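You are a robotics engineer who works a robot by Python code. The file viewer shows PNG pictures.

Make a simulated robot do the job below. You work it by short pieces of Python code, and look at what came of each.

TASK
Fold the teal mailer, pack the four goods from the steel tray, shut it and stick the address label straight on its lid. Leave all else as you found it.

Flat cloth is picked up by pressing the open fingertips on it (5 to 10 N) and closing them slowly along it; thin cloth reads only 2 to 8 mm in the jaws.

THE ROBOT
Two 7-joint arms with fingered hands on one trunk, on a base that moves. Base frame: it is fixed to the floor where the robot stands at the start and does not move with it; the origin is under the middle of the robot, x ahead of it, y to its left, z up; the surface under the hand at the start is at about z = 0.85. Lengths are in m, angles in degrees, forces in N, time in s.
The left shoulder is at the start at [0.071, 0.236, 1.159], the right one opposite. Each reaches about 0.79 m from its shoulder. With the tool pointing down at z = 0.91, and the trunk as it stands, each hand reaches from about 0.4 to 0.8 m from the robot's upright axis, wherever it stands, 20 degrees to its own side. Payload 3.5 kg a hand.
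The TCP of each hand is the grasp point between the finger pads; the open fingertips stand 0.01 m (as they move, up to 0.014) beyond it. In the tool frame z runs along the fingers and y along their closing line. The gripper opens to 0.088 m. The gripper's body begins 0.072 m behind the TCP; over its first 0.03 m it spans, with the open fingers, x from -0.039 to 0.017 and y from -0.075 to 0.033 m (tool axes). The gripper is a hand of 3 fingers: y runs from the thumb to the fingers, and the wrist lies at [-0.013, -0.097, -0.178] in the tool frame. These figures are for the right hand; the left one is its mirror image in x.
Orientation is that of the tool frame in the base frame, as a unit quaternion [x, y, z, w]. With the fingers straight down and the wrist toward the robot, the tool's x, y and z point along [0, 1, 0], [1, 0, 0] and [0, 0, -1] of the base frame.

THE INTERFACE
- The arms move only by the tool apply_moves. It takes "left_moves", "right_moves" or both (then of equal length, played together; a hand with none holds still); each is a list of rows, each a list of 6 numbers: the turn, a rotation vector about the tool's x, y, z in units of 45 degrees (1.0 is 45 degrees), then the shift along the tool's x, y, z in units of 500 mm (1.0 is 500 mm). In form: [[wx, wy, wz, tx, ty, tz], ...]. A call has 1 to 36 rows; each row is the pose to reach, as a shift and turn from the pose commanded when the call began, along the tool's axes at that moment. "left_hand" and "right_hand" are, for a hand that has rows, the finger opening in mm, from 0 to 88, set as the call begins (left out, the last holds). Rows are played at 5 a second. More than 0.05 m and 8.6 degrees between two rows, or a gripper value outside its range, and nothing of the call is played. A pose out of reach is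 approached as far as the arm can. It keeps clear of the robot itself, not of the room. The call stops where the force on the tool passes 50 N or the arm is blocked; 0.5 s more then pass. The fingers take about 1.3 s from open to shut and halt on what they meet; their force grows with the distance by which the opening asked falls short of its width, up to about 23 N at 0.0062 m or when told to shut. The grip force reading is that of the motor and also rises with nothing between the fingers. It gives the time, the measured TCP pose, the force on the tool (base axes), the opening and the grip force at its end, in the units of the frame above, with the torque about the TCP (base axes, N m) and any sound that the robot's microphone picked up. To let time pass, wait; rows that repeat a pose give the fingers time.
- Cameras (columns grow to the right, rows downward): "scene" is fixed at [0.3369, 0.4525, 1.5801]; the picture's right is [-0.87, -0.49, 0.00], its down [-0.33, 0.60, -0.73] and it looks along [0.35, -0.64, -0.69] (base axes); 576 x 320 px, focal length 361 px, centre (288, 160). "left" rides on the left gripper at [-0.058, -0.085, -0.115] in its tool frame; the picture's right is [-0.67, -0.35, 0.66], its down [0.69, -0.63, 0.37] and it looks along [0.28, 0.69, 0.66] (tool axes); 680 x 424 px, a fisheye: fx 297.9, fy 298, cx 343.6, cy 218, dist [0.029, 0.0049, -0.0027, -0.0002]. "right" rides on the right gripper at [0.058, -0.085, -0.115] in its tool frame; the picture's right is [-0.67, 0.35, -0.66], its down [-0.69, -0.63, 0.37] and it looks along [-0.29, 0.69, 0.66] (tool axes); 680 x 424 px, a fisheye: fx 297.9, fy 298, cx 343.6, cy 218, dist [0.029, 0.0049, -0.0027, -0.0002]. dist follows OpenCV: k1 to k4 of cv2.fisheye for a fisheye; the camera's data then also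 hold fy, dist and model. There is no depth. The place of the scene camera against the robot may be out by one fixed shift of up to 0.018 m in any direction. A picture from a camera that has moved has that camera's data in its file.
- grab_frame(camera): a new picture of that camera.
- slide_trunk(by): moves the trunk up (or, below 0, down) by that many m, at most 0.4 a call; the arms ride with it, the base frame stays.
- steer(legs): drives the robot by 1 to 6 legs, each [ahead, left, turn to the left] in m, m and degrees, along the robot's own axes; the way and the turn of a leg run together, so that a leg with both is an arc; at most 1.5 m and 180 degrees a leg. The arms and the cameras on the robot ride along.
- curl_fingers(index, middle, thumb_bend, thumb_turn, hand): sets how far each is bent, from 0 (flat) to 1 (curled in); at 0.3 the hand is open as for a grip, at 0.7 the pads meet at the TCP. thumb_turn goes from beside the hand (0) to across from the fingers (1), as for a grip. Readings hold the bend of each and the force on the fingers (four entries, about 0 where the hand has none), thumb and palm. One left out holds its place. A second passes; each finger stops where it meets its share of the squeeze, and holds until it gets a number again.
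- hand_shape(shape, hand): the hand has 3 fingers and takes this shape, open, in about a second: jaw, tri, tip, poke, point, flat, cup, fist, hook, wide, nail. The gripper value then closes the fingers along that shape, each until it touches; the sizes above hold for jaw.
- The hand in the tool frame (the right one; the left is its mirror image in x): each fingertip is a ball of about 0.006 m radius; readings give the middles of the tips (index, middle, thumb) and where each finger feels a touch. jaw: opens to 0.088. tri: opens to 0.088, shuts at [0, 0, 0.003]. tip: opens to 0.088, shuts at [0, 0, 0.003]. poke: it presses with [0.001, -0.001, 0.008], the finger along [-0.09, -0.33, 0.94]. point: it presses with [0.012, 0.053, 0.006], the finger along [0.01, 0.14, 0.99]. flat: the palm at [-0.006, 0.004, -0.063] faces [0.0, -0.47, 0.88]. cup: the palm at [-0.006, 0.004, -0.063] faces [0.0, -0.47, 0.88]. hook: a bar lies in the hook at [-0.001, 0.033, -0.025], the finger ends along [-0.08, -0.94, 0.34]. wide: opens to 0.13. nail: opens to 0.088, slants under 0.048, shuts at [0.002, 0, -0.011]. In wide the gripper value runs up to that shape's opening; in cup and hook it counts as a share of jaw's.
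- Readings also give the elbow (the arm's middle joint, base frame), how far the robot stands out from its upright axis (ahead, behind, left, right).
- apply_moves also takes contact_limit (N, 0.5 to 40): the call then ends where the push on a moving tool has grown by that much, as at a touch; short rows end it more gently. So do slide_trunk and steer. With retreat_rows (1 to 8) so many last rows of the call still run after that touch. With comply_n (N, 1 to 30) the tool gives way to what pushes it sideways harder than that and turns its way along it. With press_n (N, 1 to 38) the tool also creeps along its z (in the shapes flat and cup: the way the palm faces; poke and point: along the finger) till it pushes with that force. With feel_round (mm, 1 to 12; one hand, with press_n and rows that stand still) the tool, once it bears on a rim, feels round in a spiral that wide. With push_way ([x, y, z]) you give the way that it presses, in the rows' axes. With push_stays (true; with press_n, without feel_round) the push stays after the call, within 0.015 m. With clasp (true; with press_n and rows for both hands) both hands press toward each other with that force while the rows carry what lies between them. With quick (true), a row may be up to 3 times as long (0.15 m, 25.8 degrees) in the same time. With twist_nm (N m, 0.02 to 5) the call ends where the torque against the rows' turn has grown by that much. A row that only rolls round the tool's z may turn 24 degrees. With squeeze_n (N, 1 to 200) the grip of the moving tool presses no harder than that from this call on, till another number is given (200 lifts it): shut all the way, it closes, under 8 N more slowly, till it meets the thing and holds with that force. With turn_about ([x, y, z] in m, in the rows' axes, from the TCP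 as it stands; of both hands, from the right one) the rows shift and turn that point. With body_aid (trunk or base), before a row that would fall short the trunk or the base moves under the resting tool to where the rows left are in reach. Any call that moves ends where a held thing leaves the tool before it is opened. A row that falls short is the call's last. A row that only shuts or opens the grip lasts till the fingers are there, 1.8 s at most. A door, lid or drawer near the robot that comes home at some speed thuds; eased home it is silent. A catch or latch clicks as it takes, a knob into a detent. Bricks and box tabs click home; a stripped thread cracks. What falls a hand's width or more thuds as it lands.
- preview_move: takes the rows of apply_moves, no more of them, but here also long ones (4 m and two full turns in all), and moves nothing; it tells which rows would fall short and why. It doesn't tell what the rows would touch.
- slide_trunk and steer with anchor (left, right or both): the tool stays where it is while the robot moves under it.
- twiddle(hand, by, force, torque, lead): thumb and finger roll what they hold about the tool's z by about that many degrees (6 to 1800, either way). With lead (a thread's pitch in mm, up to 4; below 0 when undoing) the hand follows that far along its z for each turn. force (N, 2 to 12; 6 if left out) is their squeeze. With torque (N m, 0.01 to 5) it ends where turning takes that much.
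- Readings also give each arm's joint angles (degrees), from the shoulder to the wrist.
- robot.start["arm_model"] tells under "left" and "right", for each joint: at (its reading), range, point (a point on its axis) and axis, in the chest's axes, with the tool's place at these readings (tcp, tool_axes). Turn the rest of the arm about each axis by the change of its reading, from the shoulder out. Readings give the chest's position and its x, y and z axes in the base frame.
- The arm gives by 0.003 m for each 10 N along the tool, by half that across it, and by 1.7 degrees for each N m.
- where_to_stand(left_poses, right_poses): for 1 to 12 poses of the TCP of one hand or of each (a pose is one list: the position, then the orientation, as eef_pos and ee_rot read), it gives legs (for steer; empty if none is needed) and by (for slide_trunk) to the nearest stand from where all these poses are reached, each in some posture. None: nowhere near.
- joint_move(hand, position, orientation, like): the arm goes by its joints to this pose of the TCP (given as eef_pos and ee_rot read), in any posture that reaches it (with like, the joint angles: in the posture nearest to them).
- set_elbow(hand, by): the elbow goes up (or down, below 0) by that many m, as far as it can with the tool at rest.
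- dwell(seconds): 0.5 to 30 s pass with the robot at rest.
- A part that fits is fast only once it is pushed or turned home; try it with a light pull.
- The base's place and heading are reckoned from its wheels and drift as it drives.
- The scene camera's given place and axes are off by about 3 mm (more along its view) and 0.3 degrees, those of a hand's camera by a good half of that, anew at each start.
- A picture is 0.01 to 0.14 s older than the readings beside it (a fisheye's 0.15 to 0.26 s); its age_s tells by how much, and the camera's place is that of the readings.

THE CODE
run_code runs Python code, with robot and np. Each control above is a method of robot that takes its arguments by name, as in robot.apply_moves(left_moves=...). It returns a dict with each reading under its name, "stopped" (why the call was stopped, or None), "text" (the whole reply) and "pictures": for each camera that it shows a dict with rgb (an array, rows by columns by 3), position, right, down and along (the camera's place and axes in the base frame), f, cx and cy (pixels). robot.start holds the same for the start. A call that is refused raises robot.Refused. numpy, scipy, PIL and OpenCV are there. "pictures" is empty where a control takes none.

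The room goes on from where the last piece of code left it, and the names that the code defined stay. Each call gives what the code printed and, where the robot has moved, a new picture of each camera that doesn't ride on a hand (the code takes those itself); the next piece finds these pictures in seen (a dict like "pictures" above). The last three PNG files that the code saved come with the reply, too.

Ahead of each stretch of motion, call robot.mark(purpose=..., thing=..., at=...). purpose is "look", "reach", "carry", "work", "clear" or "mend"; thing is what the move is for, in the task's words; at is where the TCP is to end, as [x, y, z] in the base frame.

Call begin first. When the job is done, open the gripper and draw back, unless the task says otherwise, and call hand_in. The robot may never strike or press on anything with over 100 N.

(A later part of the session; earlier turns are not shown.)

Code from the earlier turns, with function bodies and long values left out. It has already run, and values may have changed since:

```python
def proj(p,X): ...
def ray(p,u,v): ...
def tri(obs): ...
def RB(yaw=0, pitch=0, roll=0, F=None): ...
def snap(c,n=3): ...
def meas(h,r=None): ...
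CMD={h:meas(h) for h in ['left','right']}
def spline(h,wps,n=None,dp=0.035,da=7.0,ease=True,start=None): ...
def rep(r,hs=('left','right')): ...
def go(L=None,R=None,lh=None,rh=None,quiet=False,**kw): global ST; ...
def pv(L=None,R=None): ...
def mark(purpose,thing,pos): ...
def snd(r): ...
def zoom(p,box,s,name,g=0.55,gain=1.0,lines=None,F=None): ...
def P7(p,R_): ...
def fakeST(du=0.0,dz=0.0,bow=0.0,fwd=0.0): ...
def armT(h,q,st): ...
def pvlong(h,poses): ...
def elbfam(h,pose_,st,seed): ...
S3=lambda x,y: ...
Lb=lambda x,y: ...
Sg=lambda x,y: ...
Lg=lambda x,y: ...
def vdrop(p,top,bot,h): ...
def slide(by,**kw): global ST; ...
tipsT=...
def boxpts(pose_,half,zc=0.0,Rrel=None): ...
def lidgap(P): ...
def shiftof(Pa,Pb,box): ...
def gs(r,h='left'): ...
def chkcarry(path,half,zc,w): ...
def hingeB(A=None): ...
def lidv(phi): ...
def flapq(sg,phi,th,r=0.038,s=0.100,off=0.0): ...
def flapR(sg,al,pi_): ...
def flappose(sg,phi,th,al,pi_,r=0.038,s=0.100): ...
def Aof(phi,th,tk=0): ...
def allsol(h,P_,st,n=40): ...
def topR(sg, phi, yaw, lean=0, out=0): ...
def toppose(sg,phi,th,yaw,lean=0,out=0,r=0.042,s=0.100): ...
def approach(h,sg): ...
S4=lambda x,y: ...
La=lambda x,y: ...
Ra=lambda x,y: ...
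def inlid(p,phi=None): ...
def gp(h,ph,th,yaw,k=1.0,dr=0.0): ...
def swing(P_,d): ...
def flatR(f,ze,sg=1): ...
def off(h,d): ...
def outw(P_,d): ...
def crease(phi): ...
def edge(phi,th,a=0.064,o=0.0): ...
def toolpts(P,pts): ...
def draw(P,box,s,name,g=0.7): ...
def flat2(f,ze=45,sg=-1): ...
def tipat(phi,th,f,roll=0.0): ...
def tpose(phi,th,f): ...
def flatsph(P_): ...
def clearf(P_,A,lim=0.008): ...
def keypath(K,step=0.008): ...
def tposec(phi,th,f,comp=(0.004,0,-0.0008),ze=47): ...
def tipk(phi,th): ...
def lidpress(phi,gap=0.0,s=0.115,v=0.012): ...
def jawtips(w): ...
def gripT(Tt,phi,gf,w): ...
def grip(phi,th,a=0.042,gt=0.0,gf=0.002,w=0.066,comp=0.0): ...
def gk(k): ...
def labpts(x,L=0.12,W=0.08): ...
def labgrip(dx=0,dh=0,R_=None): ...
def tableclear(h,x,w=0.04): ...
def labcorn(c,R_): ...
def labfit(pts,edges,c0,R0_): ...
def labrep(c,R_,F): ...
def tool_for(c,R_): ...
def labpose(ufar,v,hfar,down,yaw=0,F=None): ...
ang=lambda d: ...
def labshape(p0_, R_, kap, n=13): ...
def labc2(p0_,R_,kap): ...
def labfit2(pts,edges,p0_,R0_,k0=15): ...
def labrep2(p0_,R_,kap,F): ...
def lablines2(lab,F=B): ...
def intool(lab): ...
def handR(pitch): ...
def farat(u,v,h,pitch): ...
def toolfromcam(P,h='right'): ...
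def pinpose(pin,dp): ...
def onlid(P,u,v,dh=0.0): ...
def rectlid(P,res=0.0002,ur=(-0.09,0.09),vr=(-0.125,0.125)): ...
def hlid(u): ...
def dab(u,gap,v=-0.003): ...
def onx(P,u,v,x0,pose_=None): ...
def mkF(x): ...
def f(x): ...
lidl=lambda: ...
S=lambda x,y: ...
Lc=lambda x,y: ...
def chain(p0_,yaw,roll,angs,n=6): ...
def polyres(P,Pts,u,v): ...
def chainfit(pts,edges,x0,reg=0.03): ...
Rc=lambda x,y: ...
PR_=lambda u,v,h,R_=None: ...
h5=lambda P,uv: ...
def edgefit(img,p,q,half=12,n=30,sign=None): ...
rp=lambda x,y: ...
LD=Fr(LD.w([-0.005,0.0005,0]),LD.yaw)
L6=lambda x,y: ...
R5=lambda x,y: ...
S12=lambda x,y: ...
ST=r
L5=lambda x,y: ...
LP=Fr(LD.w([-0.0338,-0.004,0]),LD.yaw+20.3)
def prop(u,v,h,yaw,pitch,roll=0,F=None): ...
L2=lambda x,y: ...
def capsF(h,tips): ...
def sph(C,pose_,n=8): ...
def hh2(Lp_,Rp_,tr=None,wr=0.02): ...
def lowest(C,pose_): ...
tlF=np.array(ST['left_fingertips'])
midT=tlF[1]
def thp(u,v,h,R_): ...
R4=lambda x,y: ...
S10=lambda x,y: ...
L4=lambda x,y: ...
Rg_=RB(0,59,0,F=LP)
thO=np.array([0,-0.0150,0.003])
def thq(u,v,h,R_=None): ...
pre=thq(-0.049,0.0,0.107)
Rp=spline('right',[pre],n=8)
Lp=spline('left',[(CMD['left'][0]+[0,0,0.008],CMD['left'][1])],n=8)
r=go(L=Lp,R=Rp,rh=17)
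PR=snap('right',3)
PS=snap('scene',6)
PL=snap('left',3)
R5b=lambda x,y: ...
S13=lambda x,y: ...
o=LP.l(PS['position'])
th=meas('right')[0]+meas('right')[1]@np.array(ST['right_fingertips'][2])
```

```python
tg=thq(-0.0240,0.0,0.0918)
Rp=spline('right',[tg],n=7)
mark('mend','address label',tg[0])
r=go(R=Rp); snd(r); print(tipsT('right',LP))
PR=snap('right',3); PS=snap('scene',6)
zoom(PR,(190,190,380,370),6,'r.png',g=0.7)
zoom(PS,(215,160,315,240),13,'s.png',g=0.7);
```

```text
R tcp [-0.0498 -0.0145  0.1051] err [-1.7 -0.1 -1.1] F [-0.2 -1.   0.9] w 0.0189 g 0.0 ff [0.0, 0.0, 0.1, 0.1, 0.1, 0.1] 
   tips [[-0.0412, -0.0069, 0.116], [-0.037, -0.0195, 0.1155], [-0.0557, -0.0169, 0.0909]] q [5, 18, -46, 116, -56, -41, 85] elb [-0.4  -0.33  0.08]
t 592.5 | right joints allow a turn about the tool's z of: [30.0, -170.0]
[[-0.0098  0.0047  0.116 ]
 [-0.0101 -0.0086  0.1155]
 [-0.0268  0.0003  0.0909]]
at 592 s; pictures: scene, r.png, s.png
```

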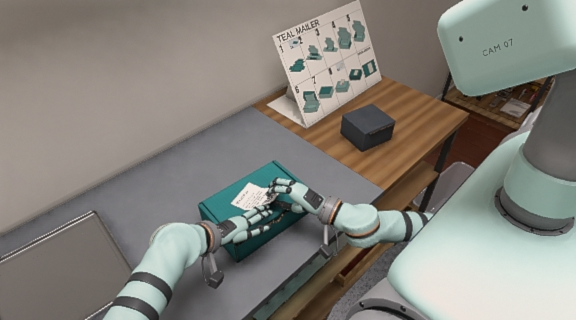

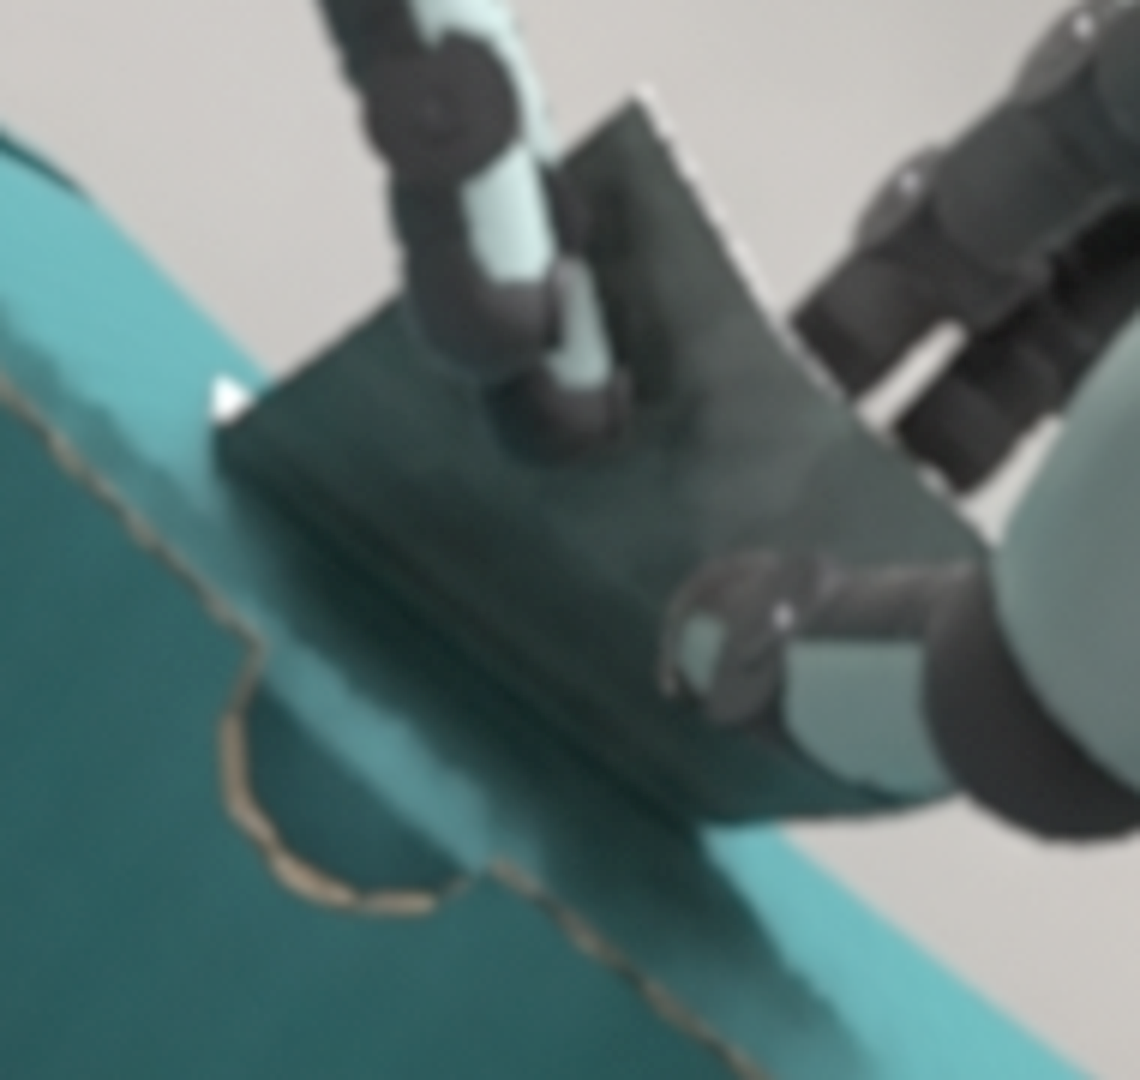

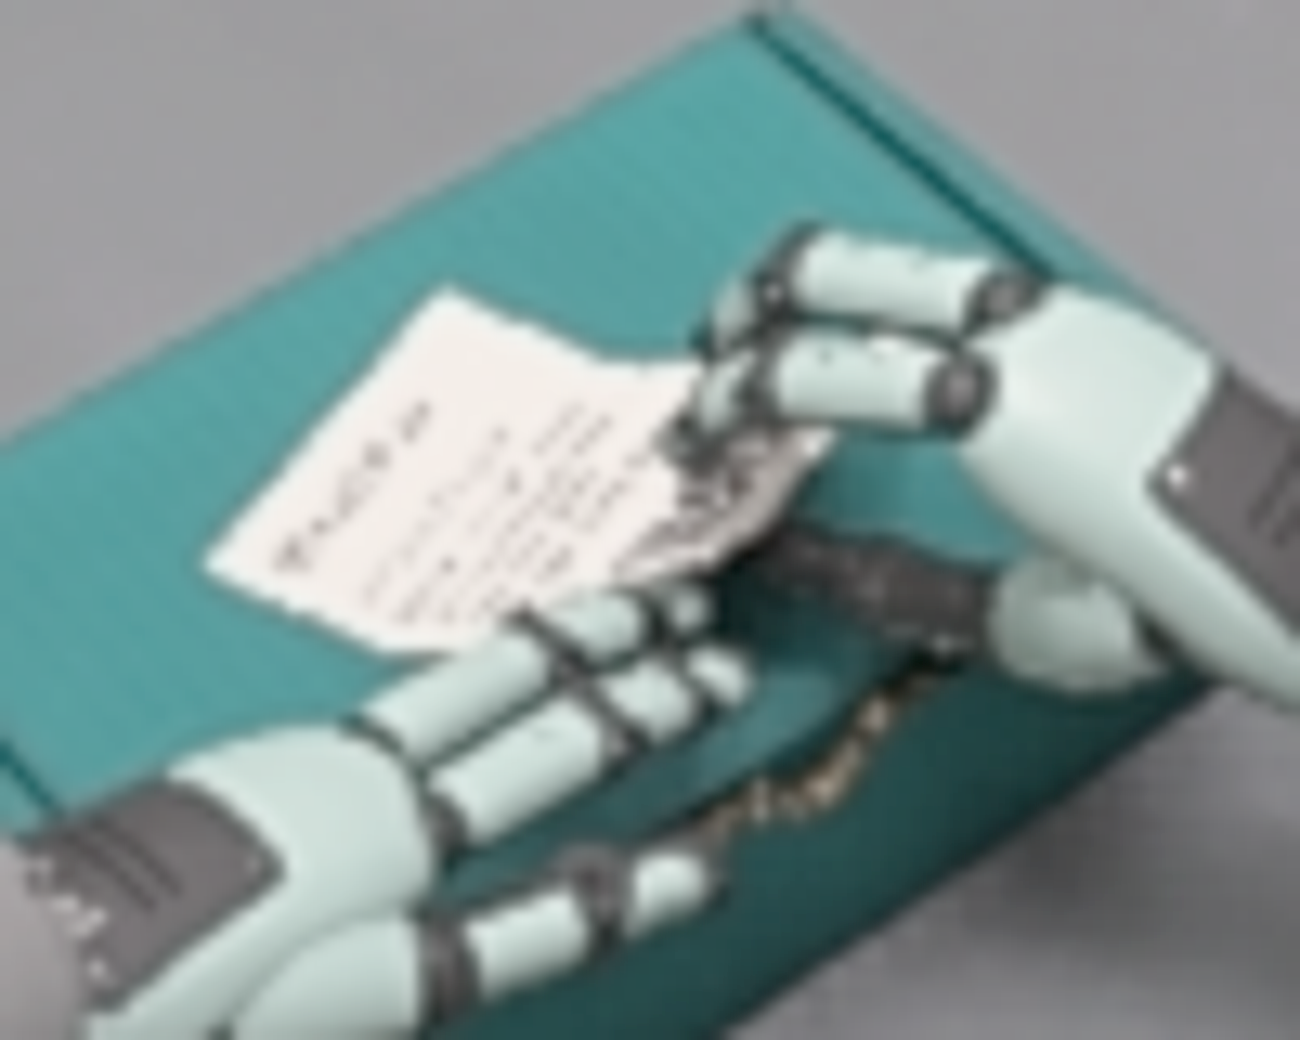

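```python
mark('mend','address label',CMD['right'][0])
r=go(R=[CMD['right']]*6,rh=0); snd(r); rep(r,['left'])
PR=snap('right',3); PS=snap('scene',6)
zoom(PR,(190,190,380,370),6,'r.png',g=0.7)
zoom(PS,(215,160,315,240),13,'s.png',g=0.7);
```

```text
R tcp [-0.0492 -0.0146  0.1058] err [-1.1 -0.2 -0.4] F [ 0.3 -0.8  0.5] w 0.0 g 20.1 ff [10.8, 8.4, 0.0, 0.0, 19.0, 0.0] 
   tips [[-0.0481, -0.0089, 0.1066], [-0.0425, -0.0198, 0.1046], [-0.0511, -0.0135, 0.1004]] q [5, 18, -46, 116, -56, -42, 85] elb [-0.4  -0.33  0.08]
t 594.6 | right_touch: [[0.0055, -0.0014, 0.0019], [-0.0071, -0.0005, 0.0027], [0.001, -0.0018, 0.0014]] | right joints allow a turn about the tool's z of: [30.0, -170.0]
L tcp [-0.0768  0.0861  0.0553] err [ 0.1 -0.1  1. ] F [-0.3 -0.4  0.4] w 0.0805 g 0.1 ff [0.0, 0.0, 0.0, 0.1, 0.1, 0.0] 
   tips [[-0.0743, 0.0142, 0.0971], [-0.0536, 0.0079, 0.0953], [-0.1043, 0.0463, 0.1073]] q [44, 55, -58, 106, 111, -46, -35] elb [-0.28  0.44  0.25]
t 594.6 | right_touch: [[0.0055, -0.0014, 0.0019], [-0.0071, -0.0005, 0.0027], [0.001, -0.0018, 0.0014]] | right joints allow a turn about the tool's z of: [30.0, -170.0]
at 595 s; pictures: scene, r.png, s.png
```

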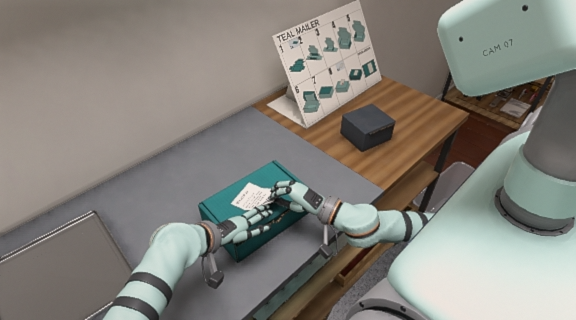

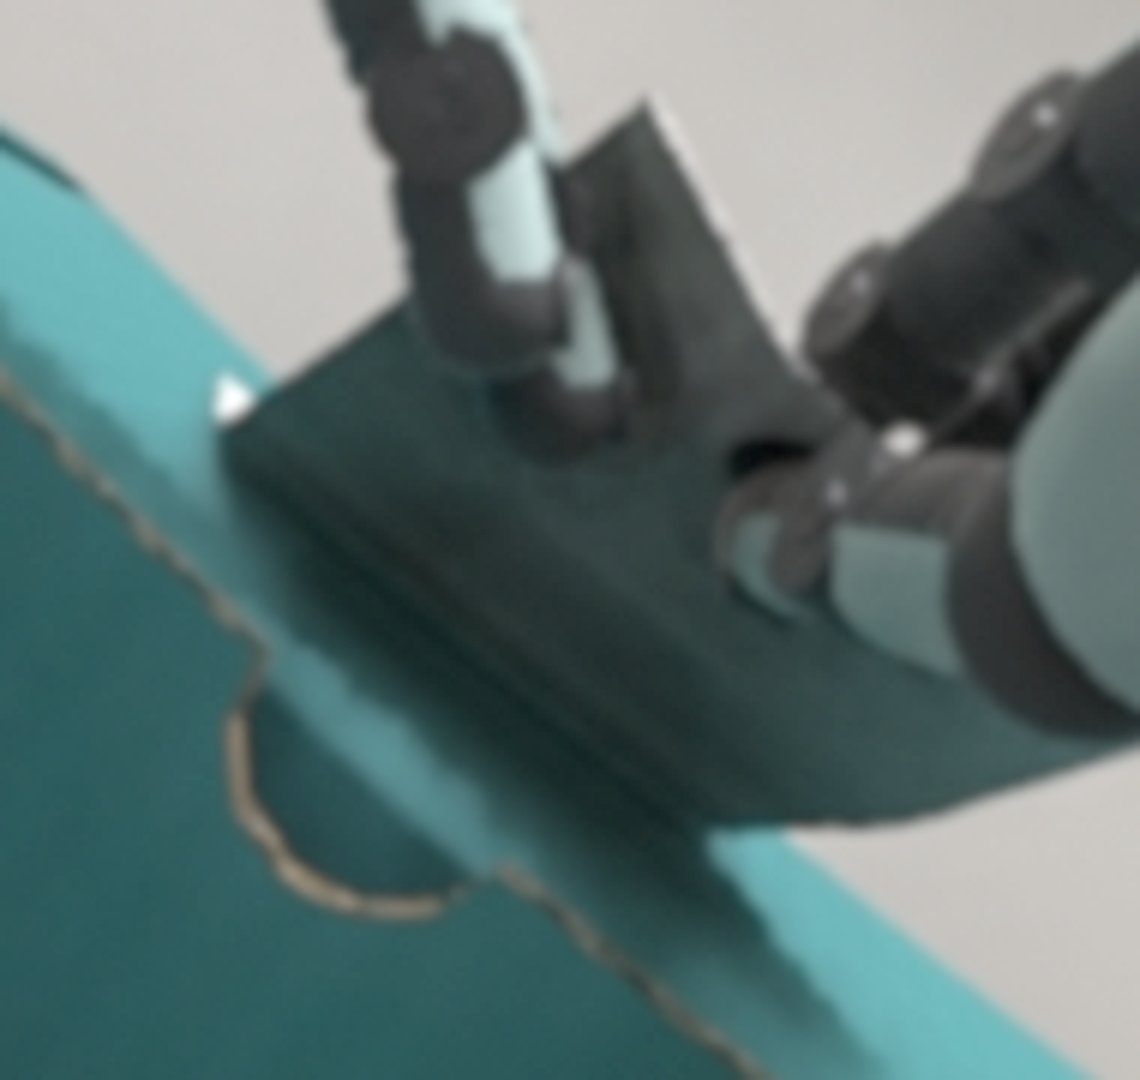

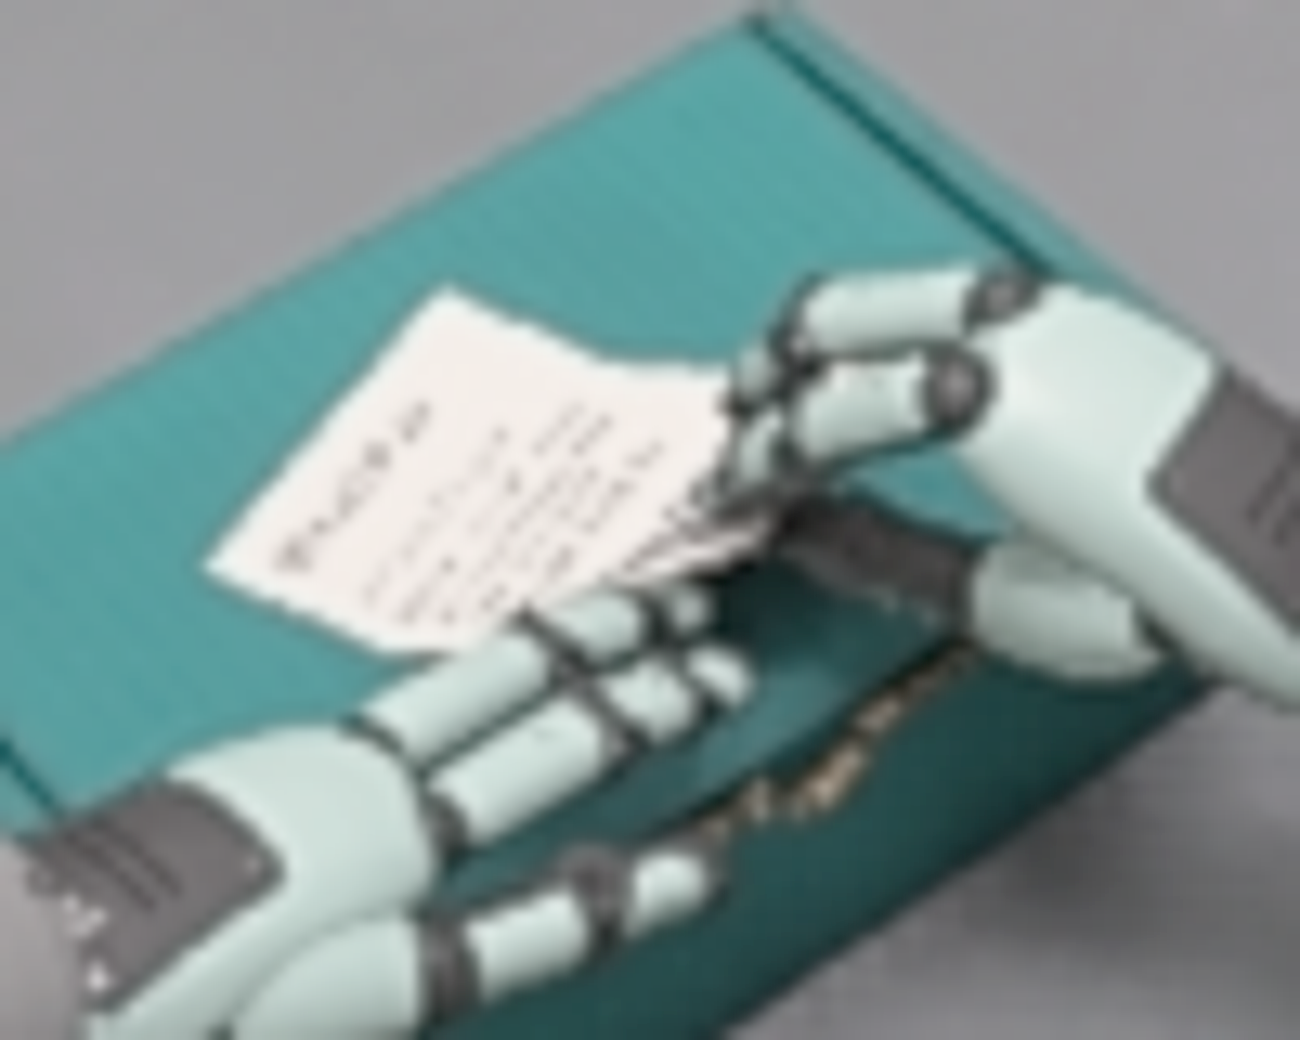

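```python
W=[prop(-0.016,0.052,0.096,-100,14),prop(-0.035,0.074,0.092,-88,9,4,F=LD),prop(-0.004,0.080,0.084,-90,6,8,F=LD),prop(0.0,0.080,0.0712,-90,6,8,F=LD)]
for x in W: print(LD.l(x[0]+x[1]@tlF.T[:,0]).round(4),LD.l(x[0]+x[1]@midT).round(4),LD.l(x[0]+x[1]@tlF[2]).round(4))
Lp=spline('left',W[:3],dp=0.016,ease=False); Lp+=spline('left',W[3:],start=Lp[-1],n=4)
for x in Lp: print(LP.l(x[0]+x[1]@midT).round(3),hh2(x,CMD['right'],None,0.0),lowest(capsF('left',tlF),x))
pv(L=Lp);
```

```text
[-0.0876  0.0454  0.0979] [-0.0668  0.0392  0.096 ] [-0.1178  0.0769  0.1091]
[-0.0549  0.0826  0.0934] [-0.035  0.074  0.092] [-0.0815  0.1167  0.1061]
[-0.0237  0.0891  0.0845] [-0.004  0.08   0.084] [-0.0503  0.1232  0.0972]
[-0.0197  0.0891  0.0717] [-0.      0.08    0.0712] [-0.0463  0.1232  0.0844]
[-0.018  0.04   0.096] (23, 'f1', 'f0tip') (15, 'f1')
[-0.016  0.053  0.096] (35, 'f1', 'f0tip') (15, 'f1')
[-0.01   0.062  0.095] (45, 'f1', 'f0tip') (15, 'f1')
[0.003 0.069 0.095] (53, 'f1', 'f0tip') (14, 'f1')
[0.017 0.073 0.093] (61, 'f1', 'f0tip') (13, 'f1')
[0.029 0.073 0.091] (68, 'f1', 'f0tip') (11, 'f1')
[0.043 0.072 0.088] (75, 'f1', 'f0tip') (8, 'f1')
[0.057 0.068 0.084] (83, 'f1', 'f0tip') (3, 'f1')
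[0.058 0.068 0.081] (85, 'f1', 'f0tip') (1, 'f0')
[0.059 0.068 0.078] (86, 'f1', 'f0tip') (-3, 'f1')
[0.06  0.067 0.074] (88, 'f0', 'f0tip') (-7, 'f1')
[0.061 0.067 0.071] (89, 'f1', 'f0tip') (-9, 'f0')
preview: every row is in reach
left fingertips at the last pose, as now bent (base frame): [[0.689, 0.096, 0.924], [0.704, 0.08, 0.923], [0.676, 0.137, 0.936]]
at 595 s; pictures: scene
```

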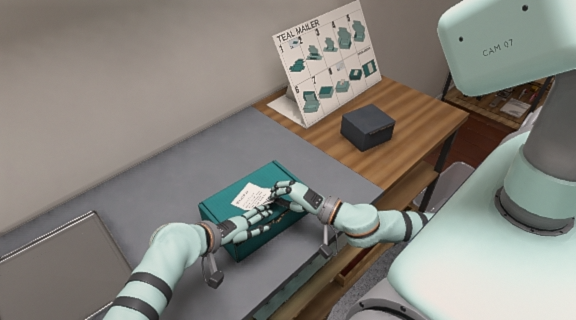

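```python
mark('mend','mailer',Lp[-1][0])
r=go(L=Lp+[Lp[-1]]); snd(r); rep(r,['right']); print(tipsT('left',LD),r['left_fingertips'])
PR=snap('right',3); PS=snap('scene',6); PL=snap('left',3)
zoom(PR,(130,150,380,370),5,'r.png',g=0.7)
zoom(PS,(190,150,320,260),10,'s.png',g=0.7)
zoom(PL,(150,40,550,340),3,'l.png',g=0.7);
```

```text
L tcp [-0.0024  0.162   0.0459] err [ 0.2 -0.6  1.3] F [-0.2  0.7  1.9] w 0.0805 g 0.0 ff [0.0, 1.5, 0.0, 0.0, 0.1, 0.1] 
   tips [[-0.0158, 0.0833, 0.0743], [0.0046, 0.0748, 0.0749], [-0.0423, 0.1191, 0.0859]] q [50, 52, -54, 87, 122, -63, -53] elb [-0.26  0.43  0.26]
t 597.7 | left_touch: [-, [0.0081, 0.089, -0.0123], -] | right_touch: [[0.0059, -0.0011, 0.0023], [-0.0066, -0.0008, 0.0031], [0.0009, -0.0019, 0.003]] | left joints allow a turn about the tool's z of: [200.0, -180.0]
R tcp [-0.0495 -0.0145  0.1058] err [-1.4 -0.1 -0.4] F [-0.5 -1.2 -0.8] w 0.0 g 20.1 ff [10.2, 8.8, 0.1, 0.0, 19.2, 0.0] 
   tips [[-0.0489, -0.0075, 0.1058], [-0.0432, -0.0203, 0.1062], [-0.0513, -0.0134, 0.1004]] q [5, 18, -46, 116, -56, -41, 85] elb [-0.4  -0.33  0.08]
t 597.7 | left_touch: [-, [0.0081, 0.089, -0.0123], -] | right_touch: [[0.0059, -0.0011, 0.0023], [-0.0066, -0.0008, 0.0031], [0.0009, -0.0019, 0.003]] | left joints allow a turn about the tool's z of: [200.0, -180.0]
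[[-0.0195  0.0872  0.0743]
 [ 0.001   0.0788  0.0749]
 [-0.0461  0.1229  0.0859]] [[-0.0102, 0.0815, -0.0211], [0.01, 0.0899, -0.0179], [-0.0344, 0.0473, -0.0402]]
at 598 s; pictures: scene, r.png, s.png, l.png
```

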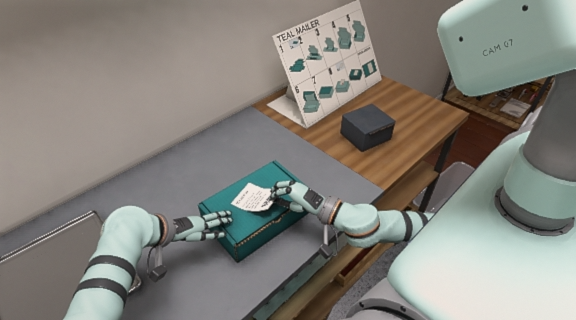

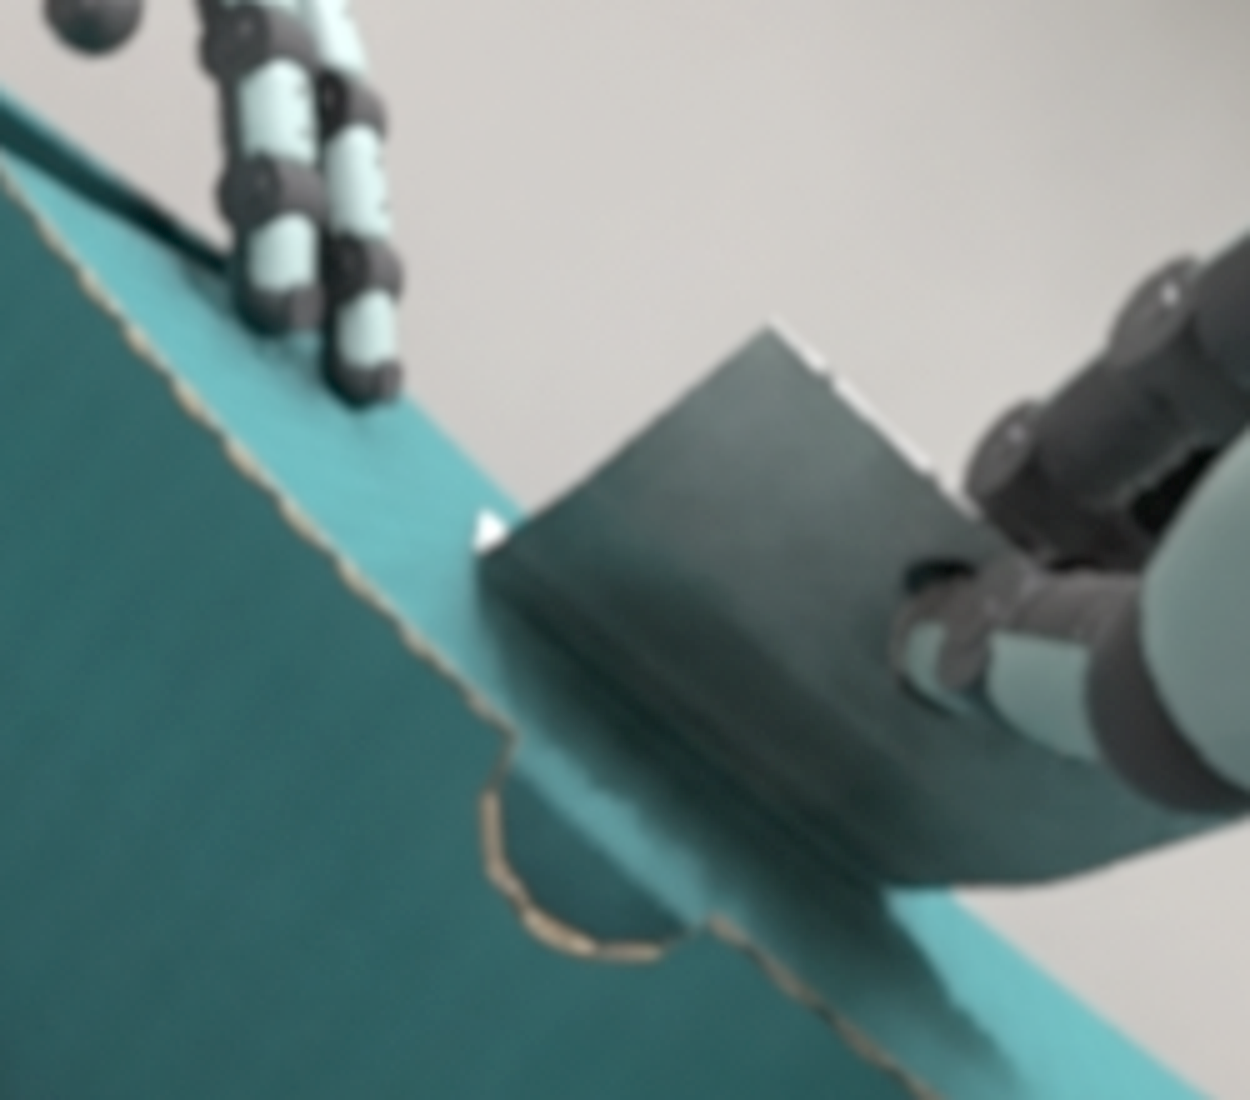

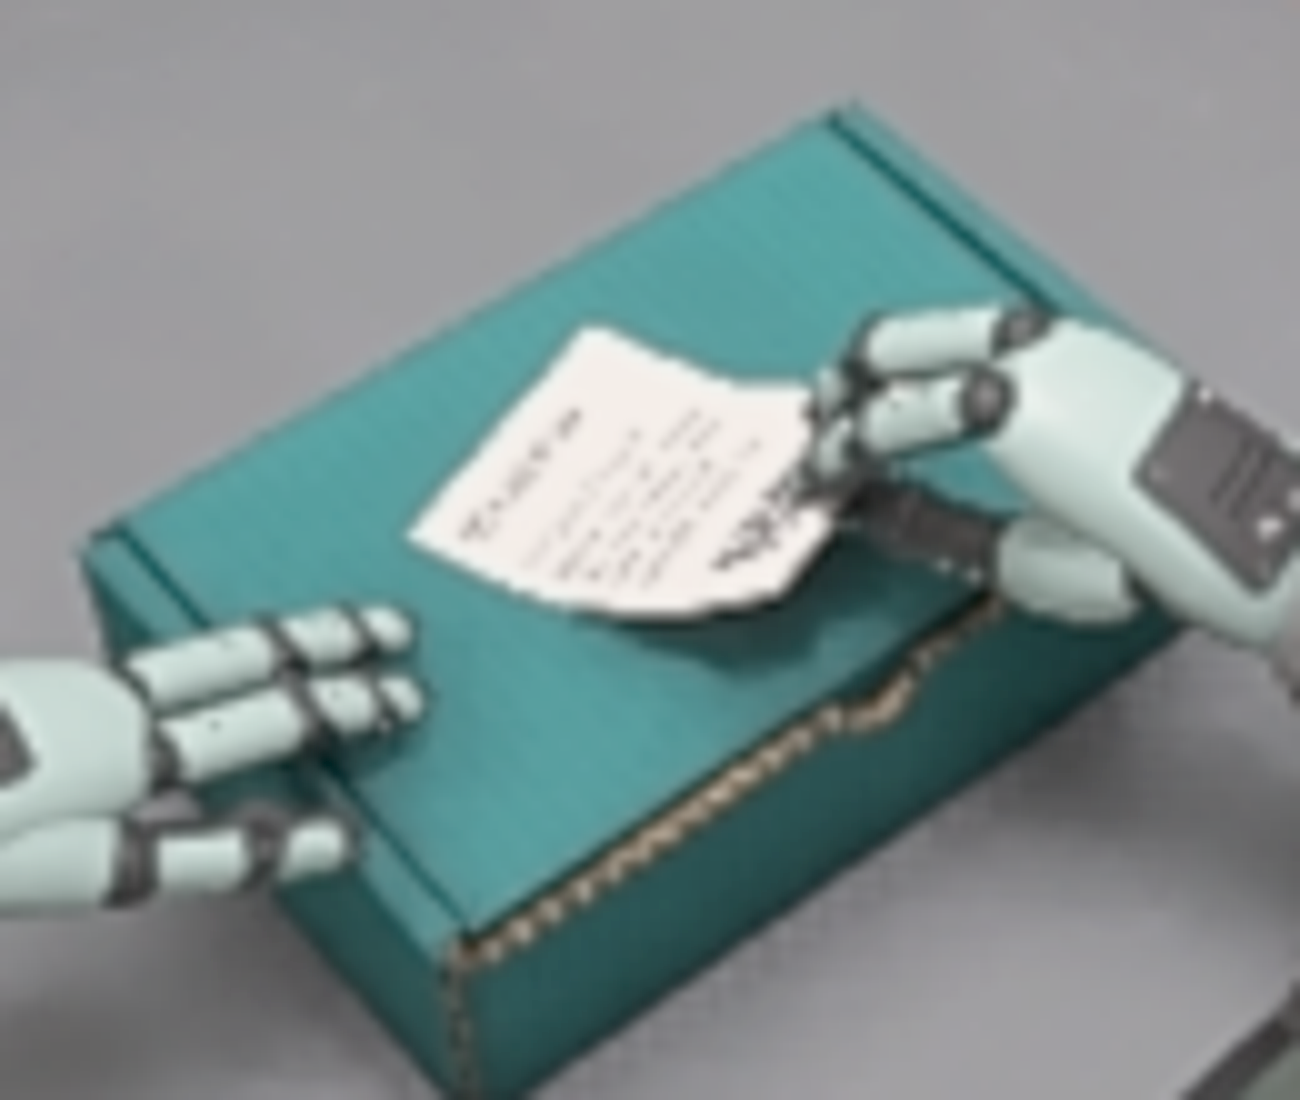

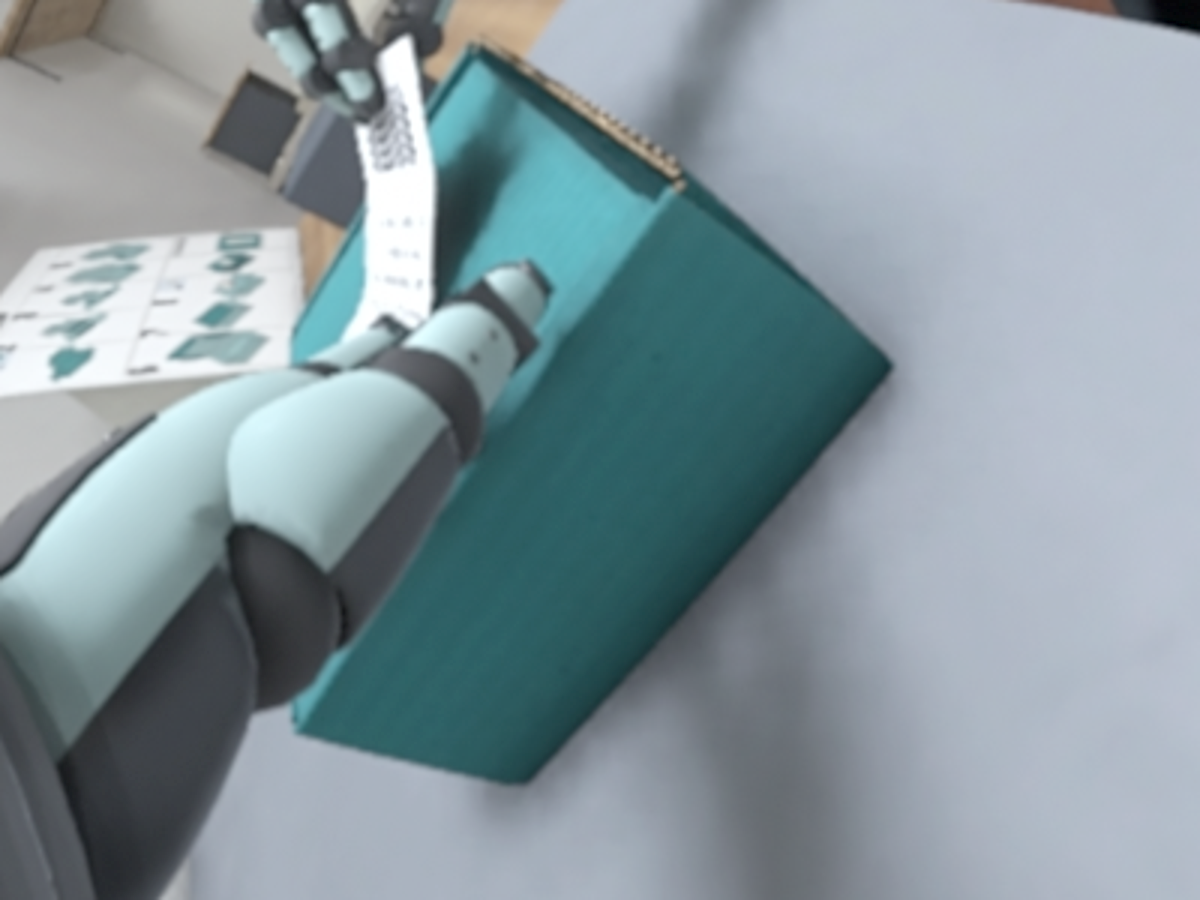

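```python
cR=LP.l(CMD['right'][0]); print(cR)
Ra=RB(0,60,0,F=LP)
W=[(LP.w([-0.006,cR[1],0.119]),Ra),(LP.w([0.008,cR[1],0.130]),Ra),(LP.w([0.013,cR[1],0.148]),Ra),(LP.w([0.013,cR[1],0.170]),RB(0,63,0,F=LP))]
Rp=spline('right',W,n=18)
Ld=(CMD['left'][0]+[0,0,-0.004],CMD['left'][1])
Lp=spline('left',[Ld],n=2); Lp+=[Lp[-1]]*16
print(pvlong('right',W), hh2(Ld,W[-1],None,0.0))
mark('mend','address label',W[-1][0])
r=go(L=Lp,R=Rp); snd(r)
PR=snap('right',3); PS=snap('scene',6); PL=snap('left',3)
zoom(PR,(130,170,400,424),5,'r.png',g=0.7)
zoom(PS,(190,140,320,260),10,'s.png',g=0.7,lines=lidl(),F=LD)
zoom(PL,(150,0,550,300),3,'l.png',g=0.7);
```

```text
[-1.88459308e-02 -1.43334441e-18  1.06202624e-01]
every row is in reach (113, 'f1', 'thtip')
L tcp [-0.0028  0.162   0.0425] err [-0.1 -0.6  1.9] F [-0.2  0.6  5.1] w 0.0 g 0.0 ff [1.2, 3.9, 0.1, 0.1, 0.1, 0.1] 
   tips [[-0.0161, 0.0835, 0.0717], [0.0038, 0.0762, 0.0715], [-0.0427, 0.1194, 0.0829]] q [49, 52, -54, 87, 123, -63, -54] elb [-0.26  0.42  0.26]
R tcp [-0.0184 -0.0035  0.1689] err [-0.2 -0.1 -1.1] F [-0.  -0.8  0. ] w 0.0 g 20.1 ff [11.2, 7.1, 0.0, 0.1, 18.2, 0.0] 
   tips [[-0.0158, 0.002, 0.1704], [-0.0131, -0.0098, 0.1682], [-0.0202, -0.0015, 0.1643]] q [13, 16, -44, 119, -45, -46, 77] elb [-0.36 -0.32  0.08]
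t 601.8 | left_touch: [[-0.0096, 0.0808, -0.0158], [0.0088, 0.0886, -0.0134], -] | right_touch: [[0.0046, -0.0003, 0.0017], [-0.0065, -0.0024, 0.002], [0.0015, -0.0008, 0.0023]] | left joints allow a turn about the tool's z of: [200.0, -180.0] | right joints allow a turn about the tool's z of: [30.0, -170.0]
at 602 s; pictures: scene, r.png, s.png, l.png
```

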